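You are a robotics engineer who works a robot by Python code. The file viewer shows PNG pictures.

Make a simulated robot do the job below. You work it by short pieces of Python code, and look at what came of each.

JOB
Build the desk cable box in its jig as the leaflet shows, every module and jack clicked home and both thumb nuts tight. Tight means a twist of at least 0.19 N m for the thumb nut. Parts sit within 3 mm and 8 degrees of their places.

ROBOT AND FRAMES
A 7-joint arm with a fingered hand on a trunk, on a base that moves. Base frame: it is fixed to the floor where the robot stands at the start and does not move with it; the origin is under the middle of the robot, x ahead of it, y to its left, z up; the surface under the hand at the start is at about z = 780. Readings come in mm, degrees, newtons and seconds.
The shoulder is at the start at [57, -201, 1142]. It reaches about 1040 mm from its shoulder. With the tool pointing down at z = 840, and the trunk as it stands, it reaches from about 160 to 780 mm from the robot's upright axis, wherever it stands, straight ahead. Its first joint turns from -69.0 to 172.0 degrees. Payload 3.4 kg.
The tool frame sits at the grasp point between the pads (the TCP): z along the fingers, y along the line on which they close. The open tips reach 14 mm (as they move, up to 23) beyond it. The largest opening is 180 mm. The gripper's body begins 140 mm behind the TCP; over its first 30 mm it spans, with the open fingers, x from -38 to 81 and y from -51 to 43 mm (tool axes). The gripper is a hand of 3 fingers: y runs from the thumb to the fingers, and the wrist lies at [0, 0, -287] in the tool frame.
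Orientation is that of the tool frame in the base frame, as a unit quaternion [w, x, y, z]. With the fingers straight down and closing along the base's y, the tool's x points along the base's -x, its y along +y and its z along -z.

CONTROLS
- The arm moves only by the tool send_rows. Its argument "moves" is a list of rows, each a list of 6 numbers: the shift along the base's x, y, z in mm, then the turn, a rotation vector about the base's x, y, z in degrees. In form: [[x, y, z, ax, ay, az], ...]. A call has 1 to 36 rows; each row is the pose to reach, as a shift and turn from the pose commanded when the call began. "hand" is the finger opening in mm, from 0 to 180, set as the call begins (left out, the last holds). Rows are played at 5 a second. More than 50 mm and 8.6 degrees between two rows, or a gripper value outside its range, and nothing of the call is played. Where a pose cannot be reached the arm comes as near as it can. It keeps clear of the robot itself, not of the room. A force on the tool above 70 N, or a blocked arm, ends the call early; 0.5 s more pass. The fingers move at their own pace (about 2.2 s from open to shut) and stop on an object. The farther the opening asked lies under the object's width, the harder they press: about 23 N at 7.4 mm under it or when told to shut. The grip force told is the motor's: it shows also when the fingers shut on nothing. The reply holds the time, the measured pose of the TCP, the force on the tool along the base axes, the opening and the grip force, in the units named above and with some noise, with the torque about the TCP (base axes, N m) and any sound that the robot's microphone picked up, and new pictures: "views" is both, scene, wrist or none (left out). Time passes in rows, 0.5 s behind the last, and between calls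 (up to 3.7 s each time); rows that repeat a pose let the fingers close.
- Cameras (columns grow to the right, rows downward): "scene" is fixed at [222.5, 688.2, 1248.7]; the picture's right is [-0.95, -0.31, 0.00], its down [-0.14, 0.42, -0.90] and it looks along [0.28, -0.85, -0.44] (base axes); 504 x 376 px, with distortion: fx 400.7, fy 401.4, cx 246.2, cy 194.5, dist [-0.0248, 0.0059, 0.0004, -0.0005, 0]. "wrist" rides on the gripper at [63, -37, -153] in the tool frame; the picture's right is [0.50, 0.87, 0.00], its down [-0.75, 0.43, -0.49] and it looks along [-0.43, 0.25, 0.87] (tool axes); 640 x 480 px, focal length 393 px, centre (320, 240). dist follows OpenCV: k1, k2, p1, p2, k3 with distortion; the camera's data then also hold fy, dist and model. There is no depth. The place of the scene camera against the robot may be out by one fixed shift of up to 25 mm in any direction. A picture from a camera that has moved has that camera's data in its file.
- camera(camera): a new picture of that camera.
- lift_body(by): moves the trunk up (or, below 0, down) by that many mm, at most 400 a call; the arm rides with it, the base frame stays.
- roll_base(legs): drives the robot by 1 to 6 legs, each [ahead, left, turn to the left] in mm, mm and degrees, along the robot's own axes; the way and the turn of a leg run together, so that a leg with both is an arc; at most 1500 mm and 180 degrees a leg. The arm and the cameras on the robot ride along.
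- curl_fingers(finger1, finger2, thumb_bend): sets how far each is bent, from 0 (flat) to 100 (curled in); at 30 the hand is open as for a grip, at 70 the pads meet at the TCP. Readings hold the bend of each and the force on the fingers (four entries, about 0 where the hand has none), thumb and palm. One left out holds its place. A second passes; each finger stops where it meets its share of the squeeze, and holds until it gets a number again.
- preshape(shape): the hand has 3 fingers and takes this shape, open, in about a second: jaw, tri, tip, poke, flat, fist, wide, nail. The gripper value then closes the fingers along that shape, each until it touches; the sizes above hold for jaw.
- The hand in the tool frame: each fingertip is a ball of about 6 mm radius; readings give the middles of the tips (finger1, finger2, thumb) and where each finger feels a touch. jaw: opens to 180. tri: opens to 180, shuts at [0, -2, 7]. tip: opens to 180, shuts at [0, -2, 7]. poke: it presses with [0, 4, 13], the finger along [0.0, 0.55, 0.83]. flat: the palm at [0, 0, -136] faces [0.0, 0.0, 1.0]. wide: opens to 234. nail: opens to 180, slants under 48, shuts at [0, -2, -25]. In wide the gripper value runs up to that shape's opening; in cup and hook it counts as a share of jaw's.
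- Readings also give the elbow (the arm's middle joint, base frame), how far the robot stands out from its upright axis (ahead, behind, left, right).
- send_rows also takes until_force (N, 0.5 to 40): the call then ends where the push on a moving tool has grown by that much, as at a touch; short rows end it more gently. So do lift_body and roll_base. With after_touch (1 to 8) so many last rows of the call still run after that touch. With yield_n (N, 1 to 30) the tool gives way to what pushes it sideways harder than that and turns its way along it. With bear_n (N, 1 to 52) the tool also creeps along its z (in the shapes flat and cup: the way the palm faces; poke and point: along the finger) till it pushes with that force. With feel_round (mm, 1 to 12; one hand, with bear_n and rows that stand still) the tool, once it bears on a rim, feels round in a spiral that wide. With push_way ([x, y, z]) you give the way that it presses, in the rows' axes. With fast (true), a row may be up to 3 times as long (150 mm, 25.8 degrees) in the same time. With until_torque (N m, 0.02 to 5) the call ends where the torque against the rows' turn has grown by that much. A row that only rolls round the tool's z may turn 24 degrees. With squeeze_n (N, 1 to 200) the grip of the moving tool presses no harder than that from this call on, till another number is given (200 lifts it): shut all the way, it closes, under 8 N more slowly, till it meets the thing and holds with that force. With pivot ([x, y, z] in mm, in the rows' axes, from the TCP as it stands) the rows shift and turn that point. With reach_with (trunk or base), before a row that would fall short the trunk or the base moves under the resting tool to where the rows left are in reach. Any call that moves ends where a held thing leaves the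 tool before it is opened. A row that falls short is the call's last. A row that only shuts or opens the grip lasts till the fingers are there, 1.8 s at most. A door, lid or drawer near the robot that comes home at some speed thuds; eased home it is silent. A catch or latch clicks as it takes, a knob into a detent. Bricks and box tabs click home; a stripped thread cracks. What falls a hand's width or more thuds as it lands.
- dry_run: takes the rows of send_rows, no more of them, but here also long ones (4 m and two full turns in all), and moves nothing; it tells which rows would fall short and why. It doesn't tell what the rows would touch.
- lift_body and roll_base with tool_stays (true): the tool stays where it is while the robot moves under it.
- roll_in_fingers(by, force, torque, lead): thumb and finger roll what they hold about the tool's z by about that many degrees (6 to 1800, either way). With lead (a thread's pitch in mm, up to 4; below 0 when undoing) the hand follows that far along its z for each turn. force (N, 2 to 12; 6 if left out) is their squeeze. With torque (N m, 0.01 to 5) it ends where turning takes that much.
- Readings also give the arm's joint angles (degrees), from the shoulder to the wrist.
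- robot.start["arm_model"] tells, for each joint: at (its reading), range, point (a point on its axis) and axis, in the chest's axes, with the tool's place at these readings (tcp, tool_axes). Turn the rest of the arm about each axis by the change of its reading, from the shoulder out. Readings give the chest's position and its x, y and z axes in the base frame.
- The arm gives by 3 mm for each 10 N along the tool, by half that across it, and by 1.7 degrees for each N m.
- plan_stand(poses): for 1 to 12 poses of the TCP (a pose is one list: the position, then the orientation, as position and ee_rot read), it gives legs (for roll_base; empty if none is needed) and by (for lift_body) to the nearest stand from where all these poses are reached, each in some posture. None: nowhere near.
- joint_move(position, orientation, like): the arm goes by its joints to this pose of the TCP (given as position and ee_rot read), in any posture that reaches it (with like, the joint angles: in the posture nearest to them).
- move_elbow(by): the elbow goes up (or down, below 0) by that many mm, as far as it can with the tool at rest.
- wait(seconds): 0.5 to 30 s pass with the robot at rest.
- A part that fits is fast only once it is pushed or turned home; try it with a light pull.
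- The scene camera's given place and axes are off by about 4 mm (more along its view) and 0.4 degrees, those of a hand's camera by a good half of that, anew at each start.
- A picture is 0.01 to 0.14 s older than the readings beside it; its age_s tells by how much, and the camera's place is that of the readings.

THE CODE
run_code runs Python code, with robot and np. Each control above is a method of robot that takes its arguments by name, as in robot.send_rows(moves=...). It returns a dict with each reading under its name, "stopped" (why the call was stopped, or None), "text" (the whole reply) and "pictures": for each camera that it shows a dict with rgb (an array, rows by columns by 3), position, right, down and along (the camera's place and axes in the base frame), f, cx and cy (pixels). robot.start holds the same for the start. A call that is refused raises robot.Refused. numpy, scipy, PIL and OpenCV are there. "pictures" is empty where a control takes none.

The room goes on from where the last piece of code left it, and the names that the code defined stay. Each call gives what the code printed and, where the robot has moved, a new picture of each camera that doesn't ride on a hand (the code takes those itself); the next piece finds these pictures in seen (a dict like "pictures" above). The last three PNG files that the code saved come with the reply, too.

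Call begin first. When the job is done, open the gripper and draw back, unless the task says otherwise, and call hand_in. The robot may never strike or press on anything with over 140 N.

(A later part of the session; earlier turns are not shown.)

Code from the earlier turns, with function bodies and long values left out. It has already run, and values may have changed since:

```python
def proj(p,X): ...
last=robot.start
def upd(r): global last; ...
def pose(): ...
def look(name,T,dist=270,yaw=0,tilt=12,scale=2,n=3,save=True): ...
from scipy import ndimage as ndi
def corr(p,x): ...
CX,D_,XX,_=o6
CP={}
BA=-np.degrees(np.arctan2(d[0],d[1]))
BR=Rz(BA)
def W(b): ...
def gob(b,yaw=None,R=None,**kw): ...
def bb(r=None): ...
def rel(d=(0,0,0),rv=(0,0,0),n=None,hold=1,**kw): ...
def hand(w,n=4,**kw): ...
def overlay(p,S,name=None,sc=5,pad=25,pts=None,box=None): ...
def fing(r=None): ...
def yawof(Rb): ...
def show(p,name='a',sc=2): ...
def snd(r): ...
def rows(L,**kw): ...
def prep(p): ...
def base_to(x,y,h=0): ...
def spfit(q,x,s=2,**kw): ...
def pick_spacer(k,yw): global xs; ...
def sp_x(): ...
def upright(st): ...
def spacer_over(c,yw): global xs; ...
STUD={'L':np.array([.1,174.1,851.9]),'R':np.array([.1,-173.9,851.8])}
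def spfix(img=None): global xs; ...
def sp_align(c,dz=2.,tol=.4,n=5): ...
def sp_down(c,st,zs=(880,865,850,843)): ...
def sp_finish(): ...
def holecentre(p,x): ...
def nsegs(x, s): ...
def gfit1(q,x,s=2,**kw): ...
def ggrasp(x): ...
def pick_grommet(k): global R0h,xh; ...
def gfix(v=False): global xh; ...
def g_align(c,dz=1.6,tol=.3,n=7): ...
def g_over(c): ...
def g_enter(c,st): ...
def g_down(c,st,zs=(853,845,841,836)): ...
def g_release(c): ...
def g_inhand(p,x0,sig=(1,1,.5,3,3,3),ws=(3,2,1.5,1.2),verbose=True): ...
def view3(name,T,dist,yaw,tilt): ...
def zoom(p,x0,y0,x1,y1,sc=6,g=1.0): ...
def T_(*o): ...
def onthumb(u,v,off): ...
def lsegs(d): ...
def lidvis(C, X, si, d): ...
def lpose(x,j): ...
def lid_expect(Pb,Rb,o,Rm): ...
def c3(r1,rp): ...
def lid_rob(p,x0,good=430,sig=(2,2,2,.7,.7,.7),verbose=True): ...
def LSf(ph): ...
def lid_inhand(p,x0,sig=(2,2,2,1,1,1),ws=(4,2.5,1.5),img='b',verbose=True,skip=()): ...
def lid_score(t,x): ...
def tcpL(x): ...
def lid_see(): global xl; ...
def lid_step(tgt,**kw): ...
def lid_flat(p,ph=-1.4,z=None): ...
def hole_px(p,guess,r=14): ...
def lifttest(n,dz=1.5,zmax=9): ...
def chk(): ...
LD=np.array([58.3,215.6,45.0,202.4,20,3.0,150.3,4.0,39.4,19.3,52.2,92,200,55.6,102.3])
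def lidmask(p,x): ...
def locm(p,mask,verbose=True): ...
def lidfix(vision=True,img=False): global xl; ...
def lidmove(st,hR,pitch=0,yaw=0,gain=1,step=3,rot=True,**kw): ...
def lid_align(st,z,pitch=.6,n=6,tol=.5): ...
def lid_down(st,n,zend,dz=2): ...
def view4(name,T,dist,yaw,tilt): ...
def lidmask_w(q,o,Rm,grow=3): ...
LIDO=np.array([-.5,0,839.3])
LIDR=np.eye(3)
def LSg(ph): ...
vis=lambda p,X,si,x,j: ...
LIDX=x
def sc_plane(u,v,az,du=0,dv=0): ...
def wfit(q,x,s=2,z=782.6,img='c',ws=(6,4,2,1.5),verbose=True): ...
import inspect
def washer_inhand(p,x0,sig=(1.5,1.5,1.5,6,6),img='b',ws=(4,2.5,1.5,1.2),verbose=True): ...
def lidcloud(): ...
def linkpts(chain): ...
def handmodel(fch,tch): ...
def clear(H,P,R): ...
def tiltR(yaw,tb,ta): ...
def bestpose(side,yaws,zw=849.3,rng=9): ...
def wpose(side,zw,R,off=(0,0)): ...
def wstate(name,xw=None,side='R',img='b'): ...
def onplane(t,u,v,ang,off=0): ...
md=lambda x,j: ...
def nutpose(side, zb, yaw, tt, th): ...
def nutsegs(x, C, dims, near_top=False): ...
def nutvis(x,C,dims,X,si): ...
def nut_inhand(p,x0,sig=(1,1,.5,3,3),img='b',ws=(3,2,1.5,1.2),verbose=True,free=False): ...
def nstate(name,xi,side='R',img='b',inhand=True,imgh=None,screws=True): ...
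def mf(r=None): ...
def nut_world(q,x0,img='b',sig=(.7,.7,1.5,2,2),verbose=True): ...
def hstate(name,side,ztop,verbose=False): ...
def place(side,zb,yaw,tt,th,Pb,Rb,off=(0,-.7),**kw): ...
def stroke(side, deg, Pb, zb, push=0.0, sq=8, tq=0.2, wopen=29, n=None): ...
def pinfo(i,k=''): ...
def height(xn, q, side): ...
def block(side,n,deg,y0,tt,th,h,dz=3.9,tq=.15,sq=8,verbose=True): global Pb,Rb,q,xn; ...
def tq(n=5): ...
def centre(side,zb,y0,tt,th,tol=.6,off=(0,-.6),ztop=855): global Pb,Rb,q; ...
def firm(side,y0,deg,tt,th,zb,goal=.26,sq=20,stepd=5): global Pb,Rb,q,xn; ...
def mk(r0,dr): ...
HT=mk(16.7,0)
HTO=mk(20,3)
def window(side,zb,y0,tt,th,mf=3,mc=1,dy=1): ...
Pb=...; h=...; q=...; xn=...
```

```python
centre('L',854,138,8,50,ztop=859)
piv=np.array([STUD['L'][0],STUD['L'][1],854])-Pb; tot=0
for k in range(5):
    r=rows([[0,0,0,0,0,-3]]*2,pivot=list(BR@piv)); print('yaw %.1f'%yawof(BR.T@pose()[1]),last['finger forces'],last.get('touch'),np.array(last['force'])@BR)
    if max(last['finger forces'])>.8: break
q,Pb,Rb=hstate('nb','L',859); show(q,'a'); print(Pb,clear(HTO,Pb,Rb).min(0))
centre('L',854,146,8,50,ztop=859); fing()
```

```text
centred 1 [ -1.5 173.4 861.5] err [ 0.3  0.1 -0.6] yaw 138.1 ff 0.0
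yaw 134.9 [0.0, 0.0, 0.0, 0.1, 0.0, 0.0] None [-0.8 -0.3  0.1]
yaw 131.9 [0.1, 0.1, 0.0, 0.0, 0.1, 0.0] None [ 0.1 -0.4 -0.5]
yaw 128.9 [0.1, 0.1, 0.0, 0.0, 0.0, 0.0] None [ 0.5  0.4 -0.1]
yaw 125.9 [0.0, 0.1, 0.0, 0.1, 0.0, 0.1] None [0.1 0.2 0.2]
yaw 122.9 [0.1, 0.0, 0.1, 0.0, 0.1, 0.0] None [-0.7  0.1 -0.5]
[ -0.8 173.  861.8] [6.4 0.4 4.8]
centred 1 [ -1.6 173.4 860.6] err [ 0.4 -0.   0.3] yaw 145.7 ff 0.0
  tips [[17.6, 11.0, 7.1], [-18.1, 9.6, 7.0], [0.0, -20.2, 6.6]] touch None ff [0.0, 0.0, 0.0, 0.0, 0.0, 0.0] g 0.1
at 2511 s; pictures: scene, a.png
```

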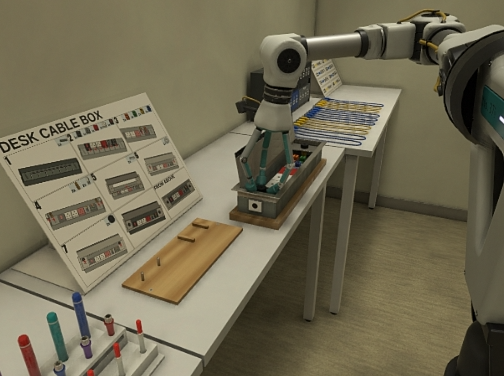

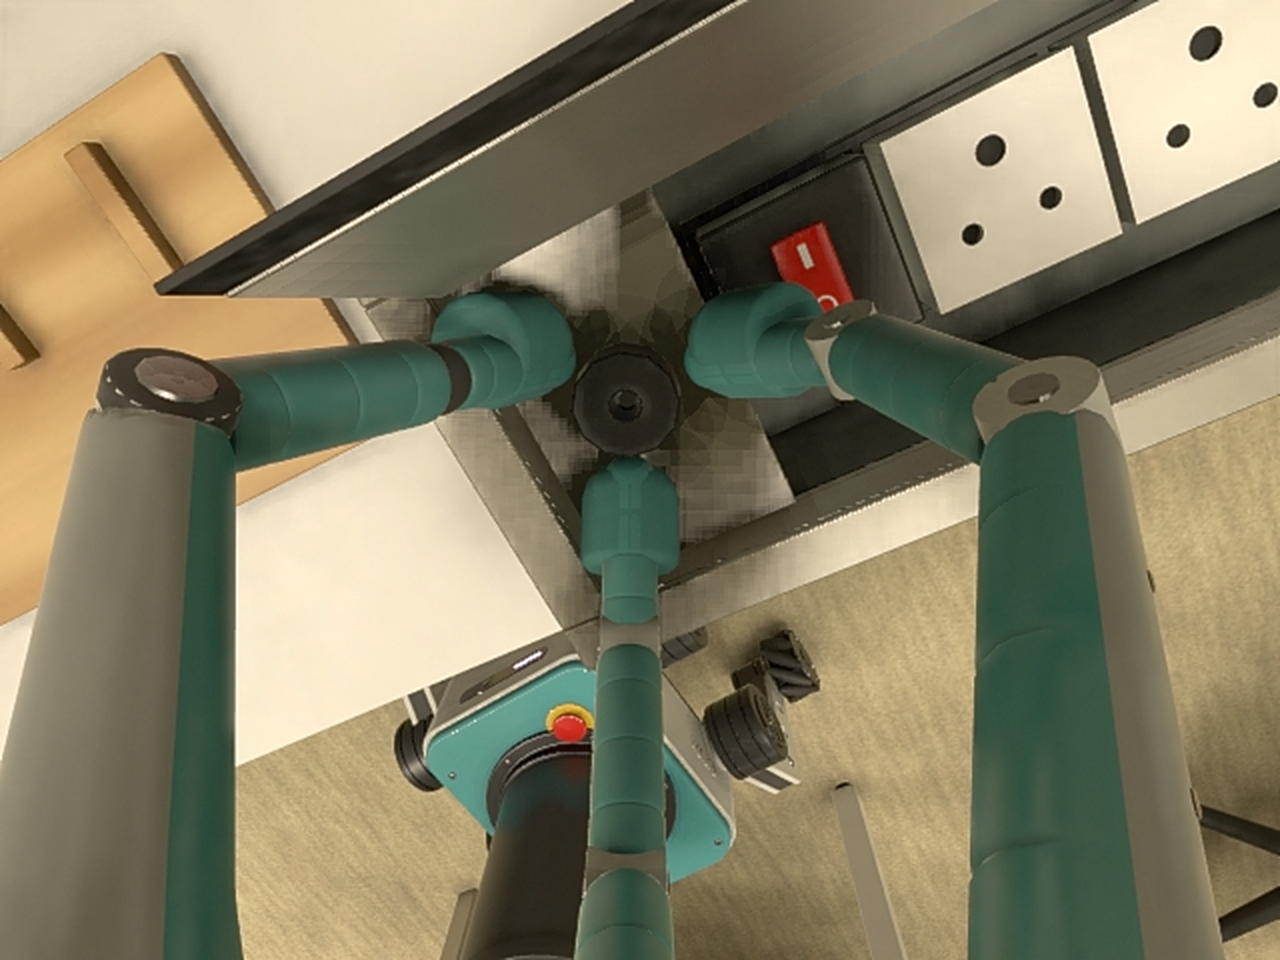

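```python
def block(side,n,deg,y0,tt,th,h,dz=3.9,tq=.15,sq=8,wopen=28.5):
    global q,Pb,Rb,xn
    zb=h-dz
    if not centre(side,zb,y0,tt,th,tol=.8,ztop=h+1): return dict(stop='centre'),h
    P=Pb.copy(); L=[]
    for k in range(n):
        i=stroke(side,deg,P,zb,push=0,sq=sq,tq=tq,wopen=wopen); L.append('%.2f/%.0f/%s'%(i['T'][2],i['w'],i.get('ffo')))
        if i['stop'] or i['snd'] or i.get('stop2') or i['ffo']>3 or i['w']<17 or i['T'][2]>.105: print(L); pinfo(i,k); return i,h
    q,Pb,Rb=hstate('nb',side,h+1); xn=nut_world(q,[*STUD[side][:2],h,0,0],sig=(.7,.7,1.5,.5,.5),verbose=False); h2=height(xn,q,side)
    print('  ',' '.join(L),'h %.2f'%h2,'phase %.1f'%xn[5])
    return None,h2
h=857.9
for b in range(4):
    i,h=block('L',8,23,146,8,50,h)
    if i: break
```

```text
centred 0 [ -1.6 173.4 860.6] err [ 0.4 -0.1  0.3] yaw 145.7 ff 0.1
   0.03/20/0.1 0.00/21/0.1 0.02/19/0.1 -0.02/20/0.1 -0.02/22/0.1 0.03/19/0.1 0.04/20/0.1 0.05/20/0.1 h 857.05 phase 28.8
centred 0 [ -1.2 174.1 860.1] err [ 0.  -0.8 -0.1] yaw 145.9 ff 0.0
   -0.01/21/0.1 0.03/21/0.1 0.02/20/0.3 0.01/21/0.1 0.00/20/0.1 0.02/21/0.8 0.04/22/0.1 0.05/22/0.4 h 857.12 phase 14.4
centred 2 [ -1.1 173.  860. ] err [-0.   0.4  0.1] yaw 146.3 ff 0.1
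   0.05/19/0.1 0.01/22/0.1 0.02/19/0.1 0.00/20/0.1 -0.01/19/0.1 0.01/22/0.1 0.01/23/0.1 0.01/22/0.1 h 856.86 phase 29.6
centred 1 [ -1.6 172.8 859.7] err [0.4 0.6 0.1] yaw 146.1 ff 0.1
   0.05/21/0.5 0.03/20/0.1 0.04/19/0.8 0.03/21/0.1 0.01/23/0.1 0.04/19/0.1 0.00/20/0.0 0.02/20/0.5 h 856.43 phase 13.4
at 2656 s; pictures: scene, b.png
```

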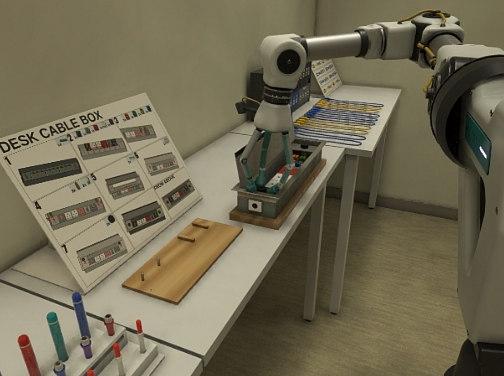

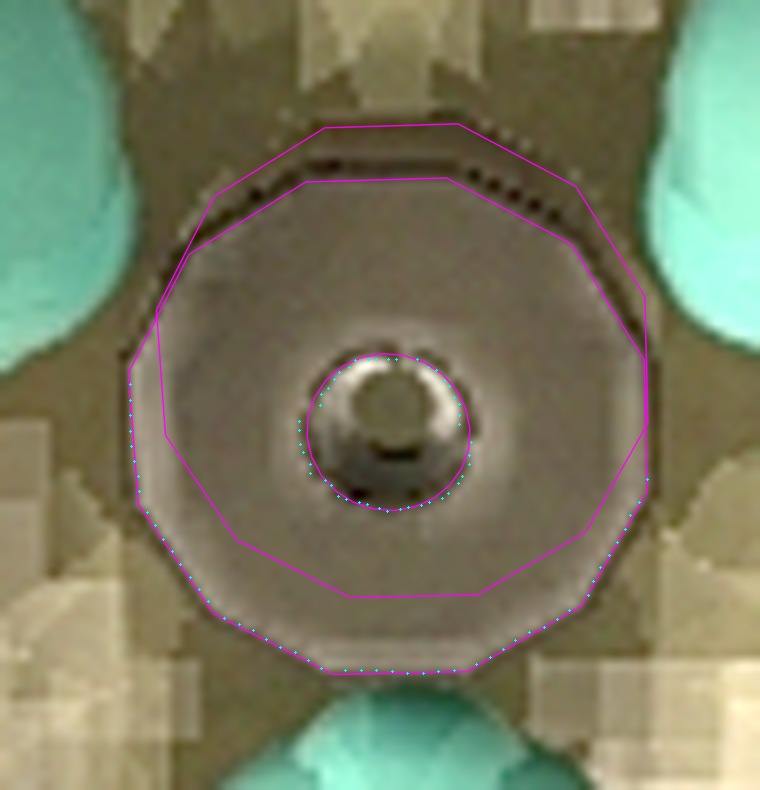

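```python
hh=855.7
for b in range(4):
    i,h=block('L',8,22,144.5,8,55,hh,dz=3.7); hh=max(854.5,hh-.44)
    if i: break
```

```text
centred 1 [ -0.8 173.4 859.4] err [-0.4 -0.1 -0.6] yaw 144.8 ff 0.1
   0.03/22/0.0 -0.03/22/0.1 0.02/21/0.1 0.03/20/0.1 0.04/20/0.1 0.00/20/0.1 0.04/21/0.1 0.00/22/0.1 h 856.08 phase 8.7
centred 0 [ -1.4 173.6 859. ] err [ 0.2 -0.3 -0.6] yaw 144.7 ff 0.1
   0.01/19/0.1 -0.04/21/0.4 0.01/20/0.1 0.01/20/0.7 0.03/19/0.1 0.04/19/0.1 0.02/20/0.1 0.04/23/0.1 h 855.45 phase 0.2
centred 2 [ -1.6 173.3 857.9] err [ 0.5 -0.1  0.1] yaw 144.4 ff 0.1
   0.06/21/0.3 0.03/21/0.6 0.04/20/0.5 0.02/22/0.2 0.06/23/0.1 0.05/23/0.1 0.03/23/0.3 0.02/17/0.5 h 855.18 phase 3.7
centred 0 [ -0.8 172.8 857.6] err [-0.3  0.5  0.1] yaw 144.2 ff 0.1
['0.03/22/0.1', '0.09/21/0.6', '0.09/19/0.2', '0.14/21/0.5']
3 turn 22.1 Tz 0.14 F [ 0.1  0.1 -0.3] w 21.2 ff [8.  7.7 7.6] | open F [ 0.4 -0.6  0.1] 0.5
at 2781 s; pictures: scene, b.png
```

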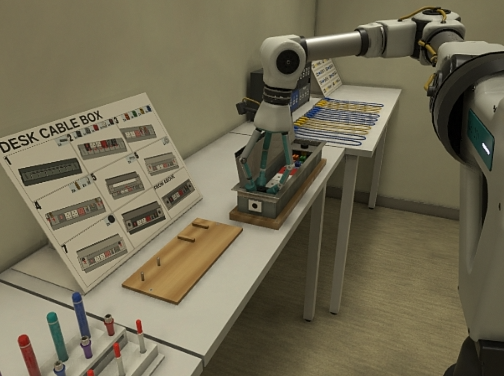

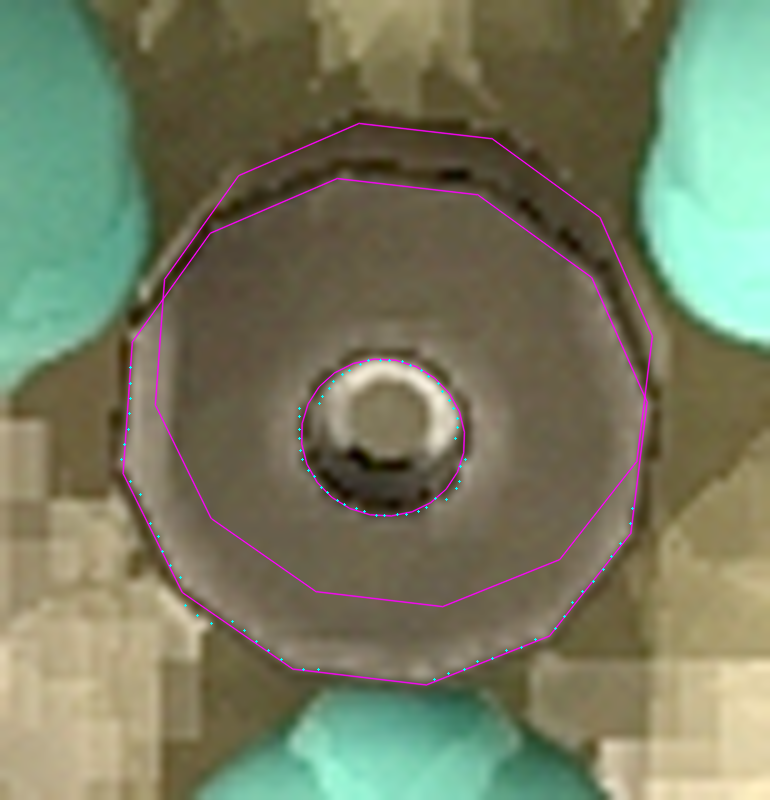

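```python
def phase(side):
    global q,Pb,Rb,xn
    q,Pb,Rb=hstate('nb',side,855); xn=nut_world(q,[*STUD[side][:2],854.6,0,0],sig=(.7,.7,1.5,.5,.5),verbose=False); return xn[5]
ph=phase('L'); print('phase',ph,[(y,round((y-ph)%30)) for y in (136,139,142,144)])
y0=min(range(138,145),key=lambda y:abs((y-ph)%30-9)); print(y0)
o=firm('L',y0,y0-126,5,55,850.4,goal=.25,sq=20,stepd=(y0-126)/4); print(o,tq(5)[0].tolist()); fing()
hand(29,3); print('phase',phase('L'),max(last['finger forces']))
```

```text
phase 24.58470350335196 [(136, 21), (139, 24), (142, 27), (144, 29)]
138
centred 2 [ -0.7 173.2 857.5] err [-0.2  0.4 -0.2] yaw 138.0 ff 0.0
start phase 13.4 h 855.43
   yaw 135.1 T [-0.008, 0.039, 0.06] [3.4 0.1 0.3] [18.1 19.  18.2] 22.2 [6.9, 7.2, 5.9] []
   yaw 131.8 T [-0.044, 0.059, 0.12] [ 3.2 -0.8 -0.2] [18.5 19.8 17.8] 21.8 [7.0, 7.2, 5.9] []
   yaw 129.0 T [-0.041, 0.035, 0.123] [ 3.4 -0.7 -0.1] [18.7 20.  17.7] 21.9 [7.0, 7.2, 5.9] []
   yaw 126.2 T [-0.033, 0.02, 0.127] [ 1.8 -1.3 -0.1] [18.6 20.7 16.2] 21.6 [7.1, 7.2, 5.9] []
(np.float64(0.127), False) [-0.02, 0.016, 0.126]
  tips [[11.0, 7.6, 7.1], [-14.2, 8.3, 7.2], [0.2, -14.3, 5.9]] touch [[9.7, 6.9, 6.8], [-11.0, 6.0, 6.8], [-0.9, -12.8, 6.0]] ff [18.9, 20.7, 0.0, 0.1, 15.7, 0.0] g 20.2
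phase 26.0891295960416 0.2
at 2803 s; pictures: scene, b.png
```

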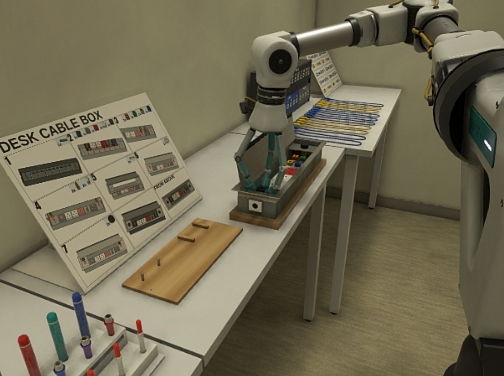

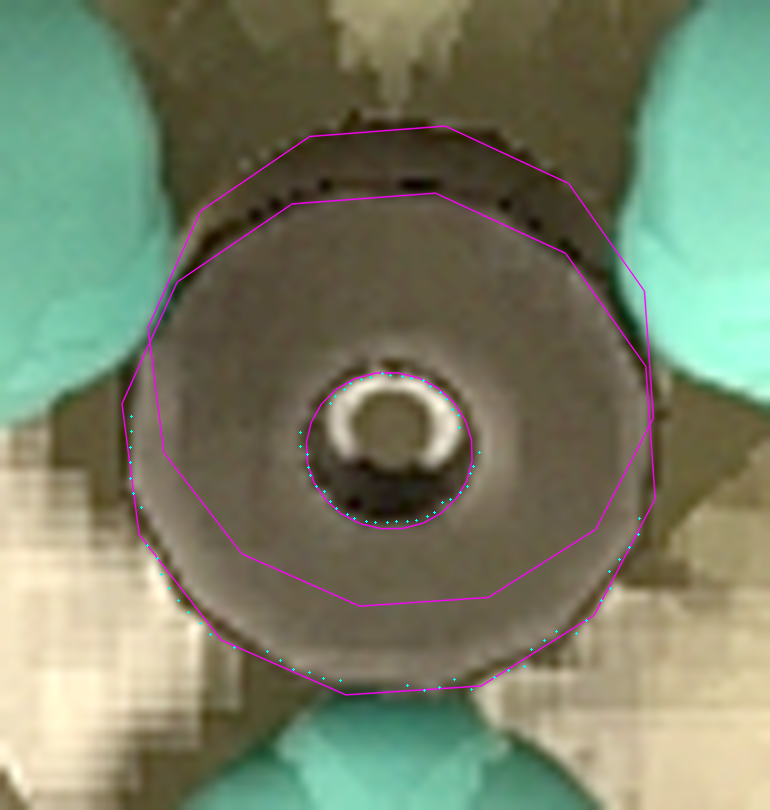

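```python
def phase2(q,side,img=None,z=854.6):
    g=q['rgb'].astype(float).mean(2); S=STUD[side]; lap=ndi.gaussian_laplace(g,.7)/(ndi.gaussian_filter(g,2)+10)
    qq=dict(q); qq.pop('mask',None); m=ndi.binary_dilation(prep(qq)['mask'],iterations=2)
    t=np.linspace(0,1,9)[:-1]; res=[]
    for ph in np.arange(0,30,1.):
        a=np.radians(ph+np.arange(13)*30); V=np.stack([np.cos(a),np.sin(a)],1); U=(V[:-1,None]*(1-t[:,None])+V[1:,None]*t[:,None]).reshape(-1,2)
        G=np.array([(db,da,R) for db in np.arange(-1.2,1.21,.15) for da in np.arange(-1.2,1.21,.15) for R in (11.85,12,12.15,12.3)])
        X=np.concatenate([G[:,None,:2]+np.array(S[:2])+U[None]*G[:,None,2:],np.full((len(G),len(U),1),z)],2)
        uv=proj(q,W(X.reshape(-1,3)))-.5; v=ndi.map_coordinates(lap,[uv[:,1],uv[:,0]],order=1)*~m[uv[:,1].round().astype(int),uv[:,0].round().astype(int)]
        sc=np.tanh(v/.15).reshape(len(G),-1).mean(1); k=sc.argmax(); res.append((sc[k],ph,G[k]))
    sc=np.array([r[0] for r in res]); c=(sc*np.exp(2j*np.pi*np.arange(30)/30)).sum(); ph=(np.degrees(np.angle(c))/12)%30
    b=max(res,key=lambda r:r[0])
    if img:
        a=np.radians(ph+np.arange(13)*30); V=np.c_[S[0]+b[2][0]+b[2][2]*np.cos(a),S[1]+b[2][1]+b[2][2]*np.sin(a),np.full(13,z)]
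        overlay(q,W(np.stack([V[:-1],V[1:]],1)),img,sc=10,pad=12)
    return round(ph,1),round(np.ptp(sc),3),b[2].round(2).tolist()
print(phase2(q,'L','b'))
```

```text
(np.float64(15.8), np.float64(0.274), [-0.0, -0.6, 12.15])
at 2803 s; pictures: b.png
```

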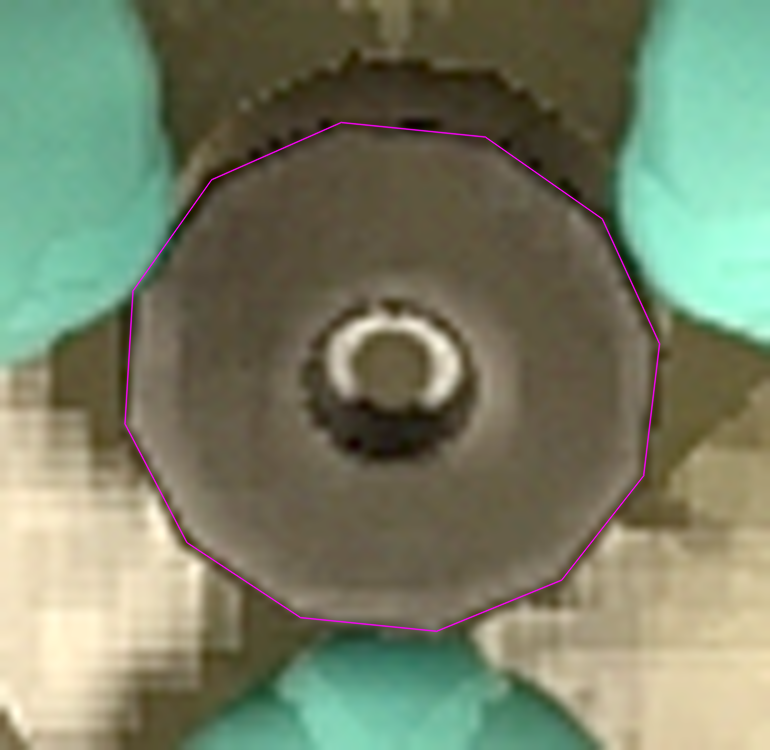

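```python
def firm(side,y0,y1,tt,th,zb,goal=.26,sq=20,n=4):
    global q,Pb,Rb
    if not centre(side,zb,y0,tt,th): return None
    p0=phase2(q,side)[0]; stepd=(y0-y1)/n
    hand(0,4,squeeze_n=sq); piv=np.array([*STUD[side][:2],zb])-Pb; done=False; L=[]
    for k in range(n):
        r=rows([[0,0,0,0,0,-stepd/2],[0,0,0,0,0,-stepd],[0,0,0,0,0,-stepd]],pivot=list(BR@piv),until_torque=.25); s=snd(r)
        T,F=tq(3 if k<n-1 else 5); L.append(float(T[2]))
        if T[2]>goal or s: done=True; break
    print('   Tz',L,'T',T.tolist(),F,np.array(last['finger forces'])[[0,1,4]],last['gripper_width'],'touch',last['touch'],s)
    hand(28.5,3); q,Pb,Rb=hstate('nb',side,855); p1=phase2(q,side,'b')[0]
    print('   phase',p0,'->',p1,'turned %.1f'%((p0-p1+5)%30-5))
    return T[2],done,p1
ph=15.8
for k in range(4):
    y0=min(range(139,144),key=lambda y:abs(((y-ph)%30+6)%30-6-8)+.3*(143-y))
    o=firm('L',y0,126,5,55,850.4,goal=.245)
    if o is None or o[1]: break
    ph=o[2]
```

```text
centred 1 [ -1.  173.  857.6] err [ 0.2  0.4 -0.3] yaw 142.9 ff 0.1
   Tz [0.113, 0.13, 0.137, 0.158] T [-0.008, 0.031, 0.158] [ 0.1  2.1 -0. ] [21.7 17.4 20.2] 20.1 touch [[10.5, 5.6, 7.2], [-10.4, 6.2, 7.0], [0.7, -11.5, 6.1]] []
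   phase 16.5 -> 3.1 turned 13.4
centred 4 [ -0.  172.9 857.2] err [-0.9  0.6  0.2] yaw 139.2 ff 0.3
   Tz [0.097, 0.16, 0.17, 0.196] T [-0.035, 0.054, 0.196] [1. 1. 0.] [16.1 18.9 24. ] 20.4 touch [[8.9, 5.3, 6.0], [-11.1, 5.7, 5.3], [0.3, -14.0, 6.0]] []
   phase 2.7 -> 22.7 turned 10.0
centred 2 [ -0.4 173.6 857.9] err [-0.5 -0.1 -0.6] yaw 143.0 ff 0.1
   Tz [0.133, 0.067, 0.117, 0.158] T [-0.026, 0.029, 0.158] [-5.2 -2.1  0. ] [17.9 17.6 24.5] 20.2 touch [[11.0, 4.1, 7.5], [-9.5, 4.9, 7.9], [0.1, -14.1, 7.4]] []
   phase 24.1 -> 23.7 turned 0.4
centred 2 [ -0.9 173.3 856.9] err [0.  0.1 0.4] yaw 143.1 ff 0.1
   Tz [0.023, 0.127, 0.207, 0.202] T [-0.018, 0.046, 0.202] [-1.1 -0.1 -0.1] [16.  19.3 22.1] 20.3 touch [[9.4, 5.4, 6.1], [-11.3, 5.6, 7.0], [-0.5, -12.1, 5.9]] []
   phase 23.6 -> 15.3 turned 8.3
at 2881 s; pictures: scene, b.png
```

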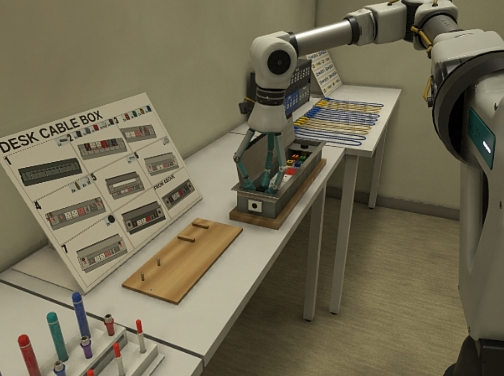

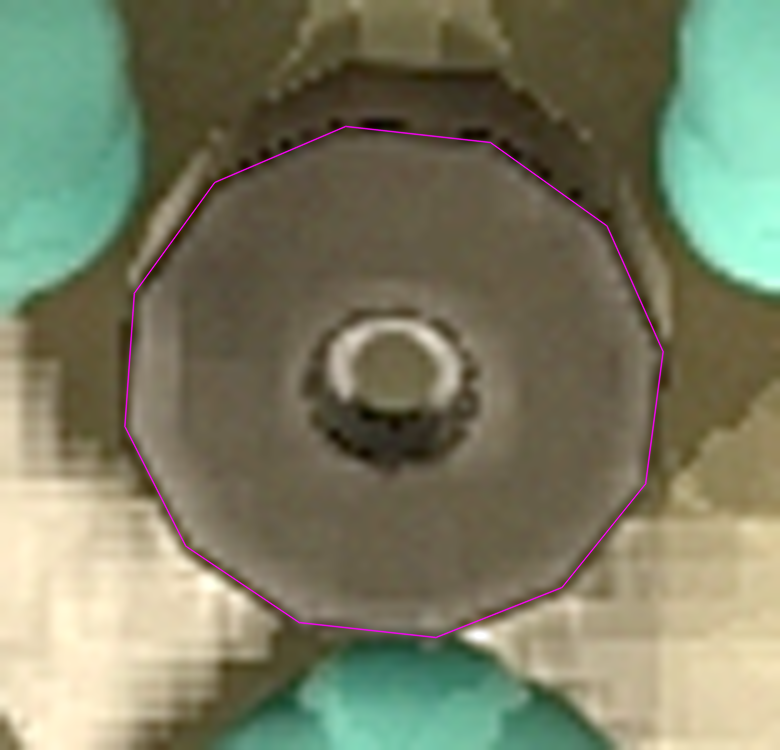

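```python
ph=15.3
for k in range(4):
    y0=min(range(139,144),key=lambda y:abs(((y-ph)%30+6)%30-6-8)+.3*(143-y))
    o=firm('L',y0,126,5,55,850.4,goal=.27)
    if o is None or o[1] or o[0]>.243: break
    ph=o[2]
```

```text
centred 2 [ -1.4 173.4 857.3] err [ 0.6 -0.   0. ] yaw 142.9 ff 0.1
   Tz [0.083, 0.11, 0.027, 0.064] T [-0.019, 0.024, 0.064] [-7.7 -1.2 -0. ] [17.8 13.8 22.9] 22.3 touch [[10.6, 7.0, 5.9], [-7.2, 3.5, 6.3], [0.1, -13.3, 6.7]] []
   phase 16.6 -> 15.9 turned 0.7
B [  0.7 174.6 858.3] yaw 142.7 lean [4.7 1.9] F [-4.8  0.5 -1.5] T [-0.0, 0.01, 0.02] w 25.0 g 0.0 ff [1.2, 5.5, 0.0, 0.0, 0.1, 0.1] | stop: stopped in row 5: the force on the tool changed by as much as was asked; the commanded pose now lies on the row's line, as far along as the tool got []
at 2904 s; pictures: scene, b.png
```

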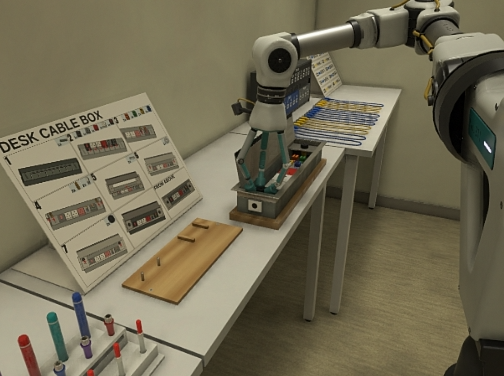

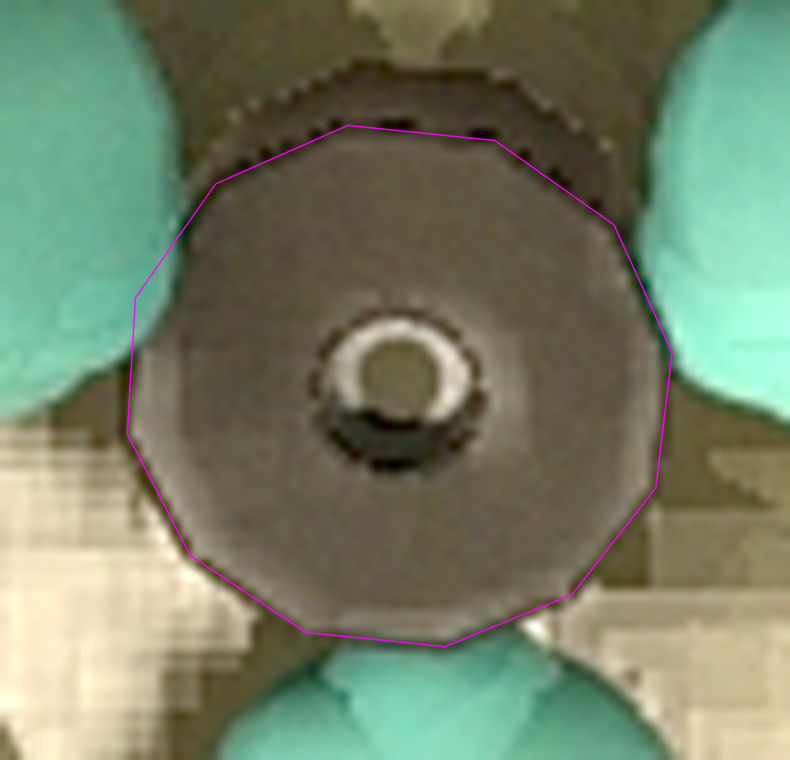

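```python
hand(32,3); rel([-1.2,-.6,0],n=1,hold=2); bb(); hand(29,3); bb(); fing()
def firm(side,y0,y1,tt,th,zb,goal=.26,sq=20,n=4):
    global q,Pb,Rb
    if not centre(side,zb,y0,tt,th): return None
    p0=phase2(q,side)[0]; stepd=(y0-y1)/n
    hand(0,4,squeeze_n=sq); piv=np.array([*STUD[side][:2],zb])-Pb; done=False; L=[]
    for k in range(n):
        r=rows([[0,0,0,0,0,-stepd/2],[0,0,0,0,0,-stepd],[0,0,0,0,0,-stepd]],pivot=list(BR@piv),until_torque=.25); s=snd(r)
        T,F=tq(3 if k<n-1 else 5); L.append(float(T[2]))
        if T[2]>goal or s: done=True; break
        if np.linalg.norm(F)>6: break
    print('   Tz',L,'T',T.tolist(),F,np.array(last['finger forces'])[[0,1,4]],last['gripper_width'],'touch',last['touch'],s)
    hand(31,4); q,Pb,Rb=hstate('nb',side,855); p1=phase2(q,side,'b')[0]
    print('   phase',p0,'->',p1,'turned %.1f'%((p0-p1+5)%30-5),'w',last['gripper_width'])
    return T[2],done,p1
o=firm('L',148,128,6,70,850.5,goal=.27,n=5); print(o)
```

```text
B [  0.  174.5 859.7] yaw 142.5 lean [5.  1.7] F [-0.6 -1.1  0.7] T [-0.0, 0.02, -0.04] w 31.9 g 0.0 ff [0.0, 0.0, 0.1, 0.1, 1.6, 0.0] | stop: None []
B [  0.1 174.7 859.6] yaw 142.5 lean [4.9 1.9] F [ 0.3 -0.6  0. ] T [-0.01, -0.01, -0.02] w 29.3 g 0.0 ff [0.1, 0.1, 0.0, 0.0, 0.6, 0.1] | stop: None []
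  tips [[18.1, 11.7, 7.5], [-18.3, 11.4, 7.3], [0.3, -20.6, 7.3]] touch [None, None, [-4.4, -29.5, 4.4]] ff [0.1, 0.1, 0.0, 0.0, 0.6, 0.1] g 0.0
centred 1 [ -1.2 173.3 857.4] err [ 0.4 -0.2  0. ] yaw 148.2 ff 2.3
   Tz [0.047, 0.14, 0.217, 0.253, 0.234] T [0.006, 0.031, 0.234] [ 1.3  3.4 -0.2] [16.5 20.7 15.2] 21.8 touch [[9.8, 7.0, 6.8], [-10.5, 5.4, 7.2], [-0.4, -11.1, 6.6]] []
   phase 15.1 -> 6.0 turned 9.1 w 30.6
(np.float64(0.234), False, np.float64(6.0))
at 2927 s; pictures: scene, b.png
```

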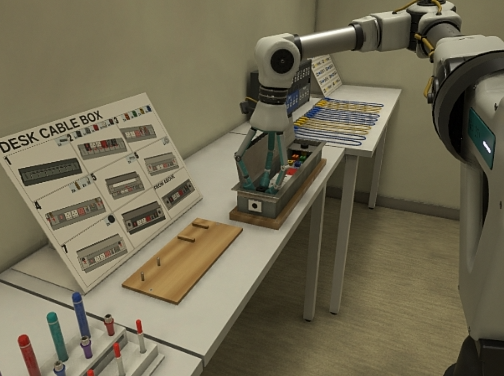

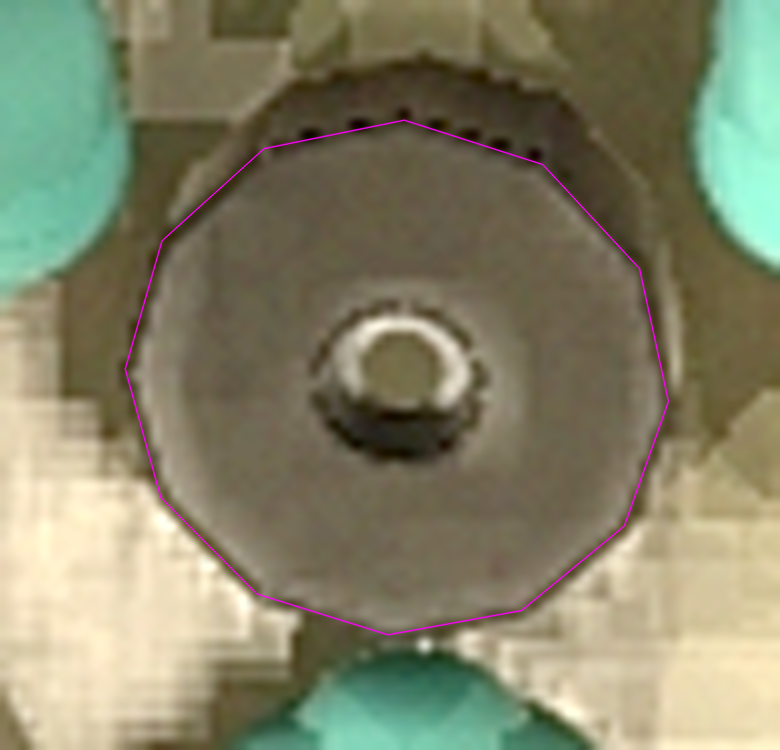

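```python
hand(28,3)
o=firm('L',141,126,5,55,850.4,goal=.275,n=4); print(o)
```

```text
centred 1 [ -1.4 173.5 857.5] err [ 0.5 -0.  -0.2] yaw 141.3 ff 0.1
   Tz [0.013, 0.1, 0.2, 0.27] T [-0.022, 0.05, 0.27] [ 1.4 -2.  -0.1] [20.4 21.4 14.6] 21.9 touch [[9.5, 7.3, 5.3], [-10.7, 6.3, 7.0], [-1.0, -12.2, 5.9]] []
   phase 5.5 -> 1.8 turned 3.7 w 31.3
(np.float64(0.27), False, np.float64(1.8))
at 2945 s; pictures: scene, b.png
```

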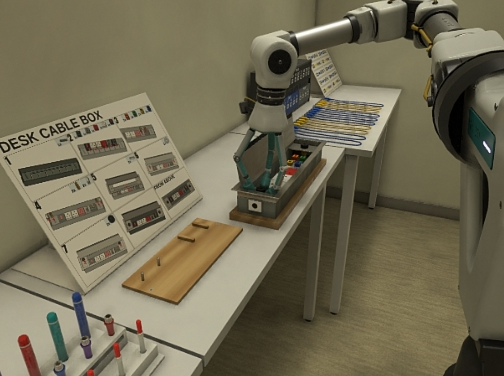

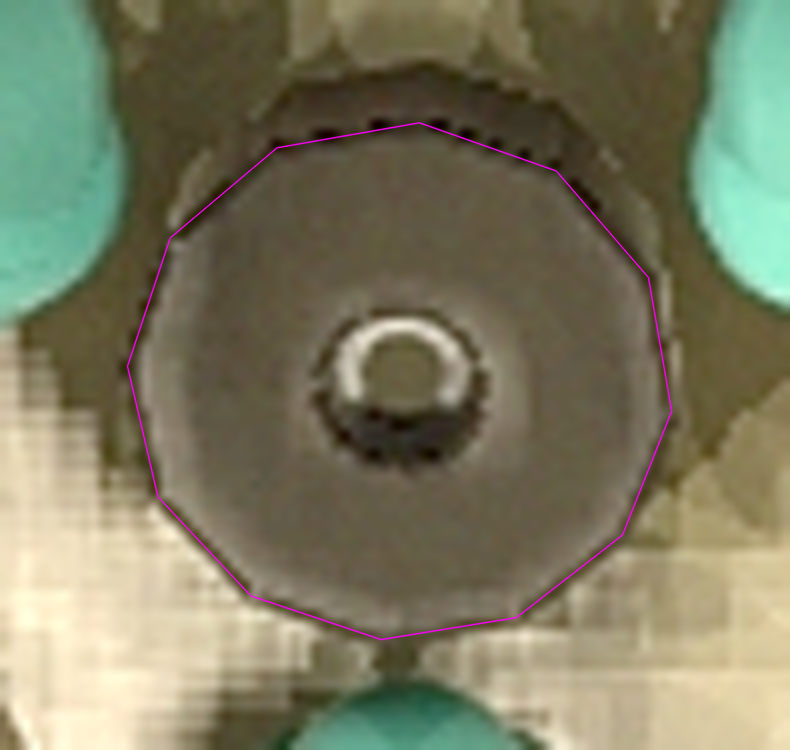

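```python
rel([0,0,10],[0,0,9],n=3,hold=1,until_force=4); bb(); rel([-12,0,55],n=4,hold=1,until_force=4); bb()
gob([-25,174,1005],135); gob([-25,120,1005],40)
base_to(15,50,0)
gob([-20,-174,1000],38); hand(29,2)
P,R=nutpose('R',900,38,4,120); gob(P+[-6,0,0],R=BR@R,step=20,until_force=4)
centre('R',868,38,4,120,tol=1.2,ztop=856); print(phase2(q,'R','b')); xn=nut_world(q,[*STUD['R'][:2],854.4,0,0],sig=(.7,.7,1.5,.5,.5),img=None); print(height(xn,q,'R')); show(q,'a')
```

```text
B [ -1.4 173.3 868.3] yaw 134.7 lean [4.9 0.7] F [ 0.4 -0.3  0.9] T [-0.03, -0.01, 0.01] w 31.3 g 0.1 ff [0.0, 0.0, 0.1, 0.0, 0.0, 0.1] | stop: None []
B [-13.2 173.  923.5] yaw 134.7 lean [5.  0.7] F [ 0.6 -0.  -0.8] T [0.01, -0.02, -0.03] w 31.3 g 0.0 ff [0.0, 0.0, 0.0, 0.0, 0.1, 0.0] | stop: None []
base [12.6, 56.8, 0.1] None [   1.3  -82.  1007.6] 2
centred 1 [   0.  -173.2  874.8] err [-0.7 -0.   0.1] yaw 38.1 ff 0.1
(np.float64(24.6), np.float64(0.199), [-0.3, -0.15, 12.15])
nut world [-0.49, -174.65, 856.5, -0.06, -0.13, 24.92] n 95 med 0.16
854.1881024180142
at 2972 s; pictures: scene, b.png, a.png
```

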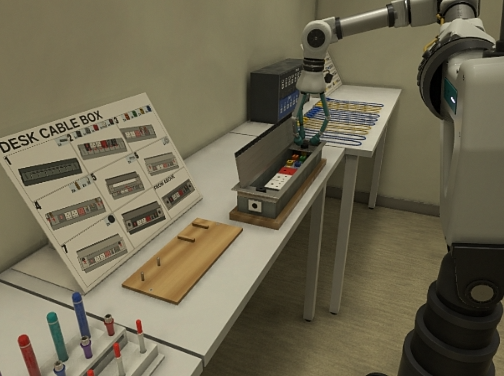

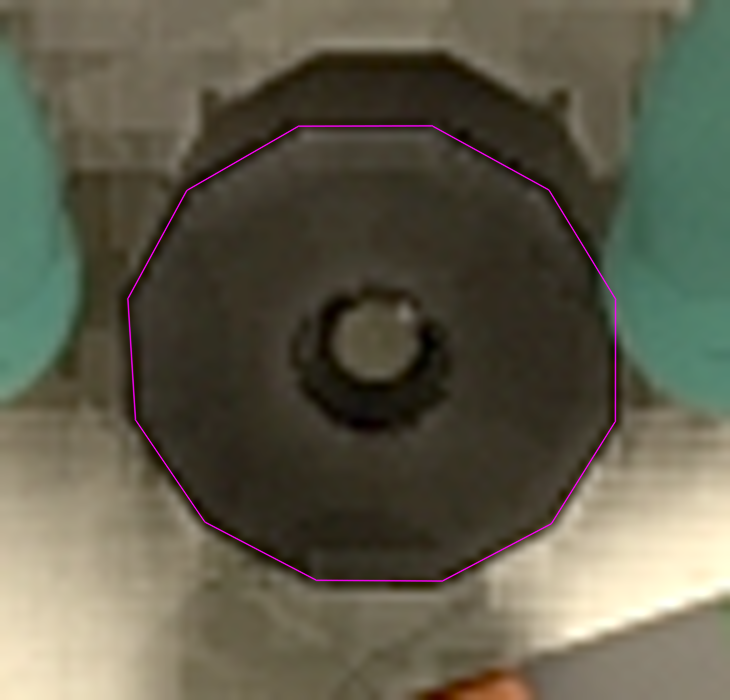

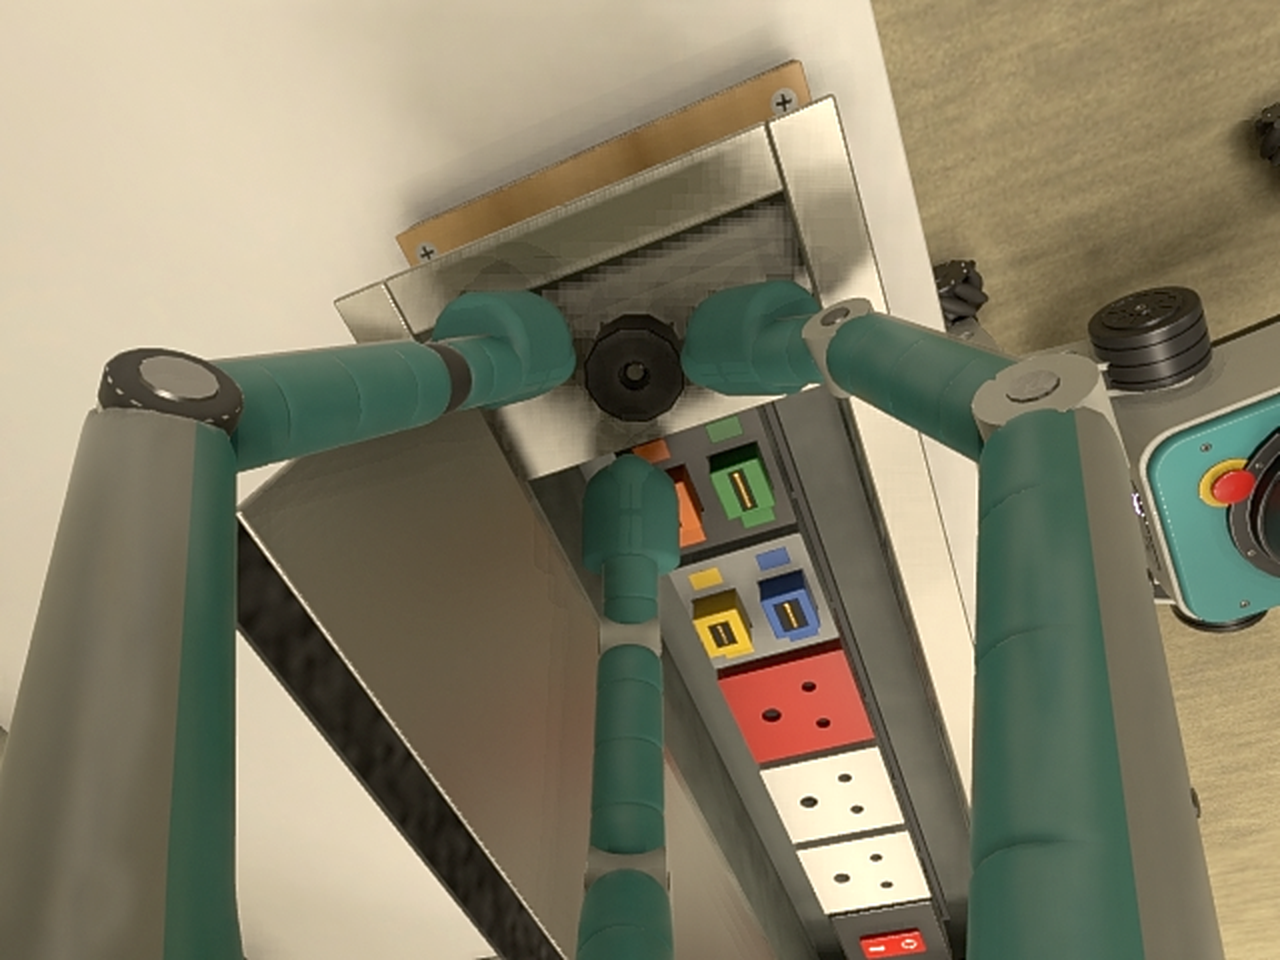

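```python
o=firm('R',38,23,4,120,850.3,goal=.235,n=5); print(o)
```

```text
centred 2 [  -0.7 -173.3  856.7] err [-0.   0.1  0.6] yaw 38.1 ff 0.1
   Tz [-0.013, 0.06, 0.16, 0.29] T [0.03, 0.03, 0.29] [ 0.1  2.5 -1.3] [14.5 20.1 21.5] 20.4 touch [[11.0, 3.8, 5.7], [-9.9, 5.2, 7.6], [1.1, -13.3, 6.3]] []
   phase 24.1 -> 21.9 turned 2.2 w 31.5
(np.float64(0.29), True, np.float64(21.9))
at 2991 s; pictures: scene, b.png
```

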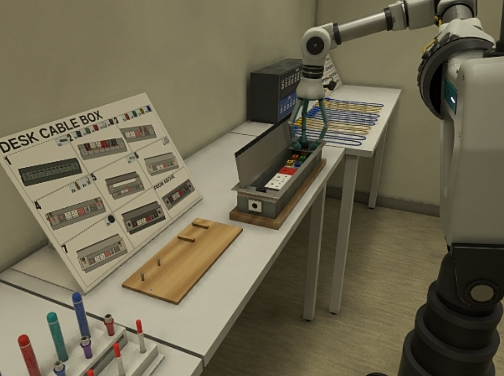

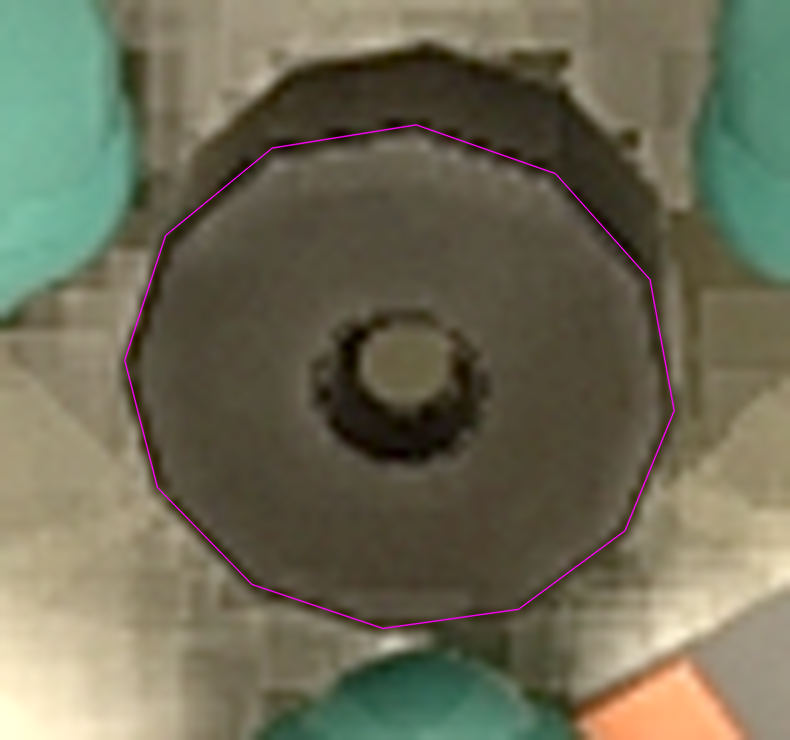

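```python
rel([0,0,12],[0,0,8],n=3,hold=1,until_force=4); rel([-10,0,55],n=4,hold=1,until_force=4); bb()
gob([-25,-174,1010],20); upd(robot.preshape(shape='jaw')); hand(180,4,squeeze_n=200)
ims=[]
for nm,T in (('Z1',[0,-110,845]),('Z2',[0,110,845])):
    p=look(nm,W(T),340,BA-30,18,save=False)
    if p is None: continue
    q=locm(p,lidmask_w(corr(p,CX),LIDO,LIDR)); CP[nm]=q; show(q,'a' if nm=='Z1' else 'b')
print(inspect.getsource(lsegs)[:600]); print(LIDX, np.shape(LSg), LD)
```

```text
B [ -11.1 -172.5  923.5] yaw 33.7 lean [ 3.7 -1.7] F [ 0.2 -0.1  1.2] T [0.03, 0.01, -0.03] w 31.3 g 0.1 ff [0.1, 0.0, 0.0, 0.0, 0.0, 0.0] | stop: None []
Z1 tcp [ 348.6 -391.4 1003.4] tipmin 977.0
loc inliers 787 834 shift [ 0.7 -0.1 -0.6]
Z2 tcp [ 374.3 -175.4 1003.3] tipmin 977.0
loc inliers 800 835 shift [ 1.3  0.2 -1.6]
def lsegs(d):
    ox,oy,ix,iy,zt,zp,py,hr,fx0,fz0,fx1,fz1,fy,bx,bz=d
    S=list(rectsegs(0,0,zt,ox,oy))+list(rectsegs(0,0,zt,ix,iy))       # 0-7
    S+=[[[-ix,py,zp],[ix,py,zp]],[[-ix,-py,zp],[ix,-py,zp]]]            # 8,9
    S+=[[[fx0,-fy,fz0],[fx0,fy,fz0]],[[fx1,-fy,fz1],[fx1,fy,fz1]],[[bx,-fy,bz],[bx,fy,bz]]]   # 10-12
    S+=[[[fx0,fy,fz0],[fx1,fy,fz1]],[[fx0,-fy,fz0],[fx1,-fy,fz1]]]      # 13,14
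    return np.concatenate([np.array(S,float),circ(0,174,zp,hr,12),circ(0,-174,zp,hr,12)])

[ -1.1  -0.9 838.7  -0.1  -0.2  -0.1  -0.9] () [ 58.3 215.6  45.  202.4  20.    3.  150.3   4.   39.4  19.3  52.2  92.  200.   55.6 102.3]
at 3003 s; pictures: scene, a.png, b.png
```

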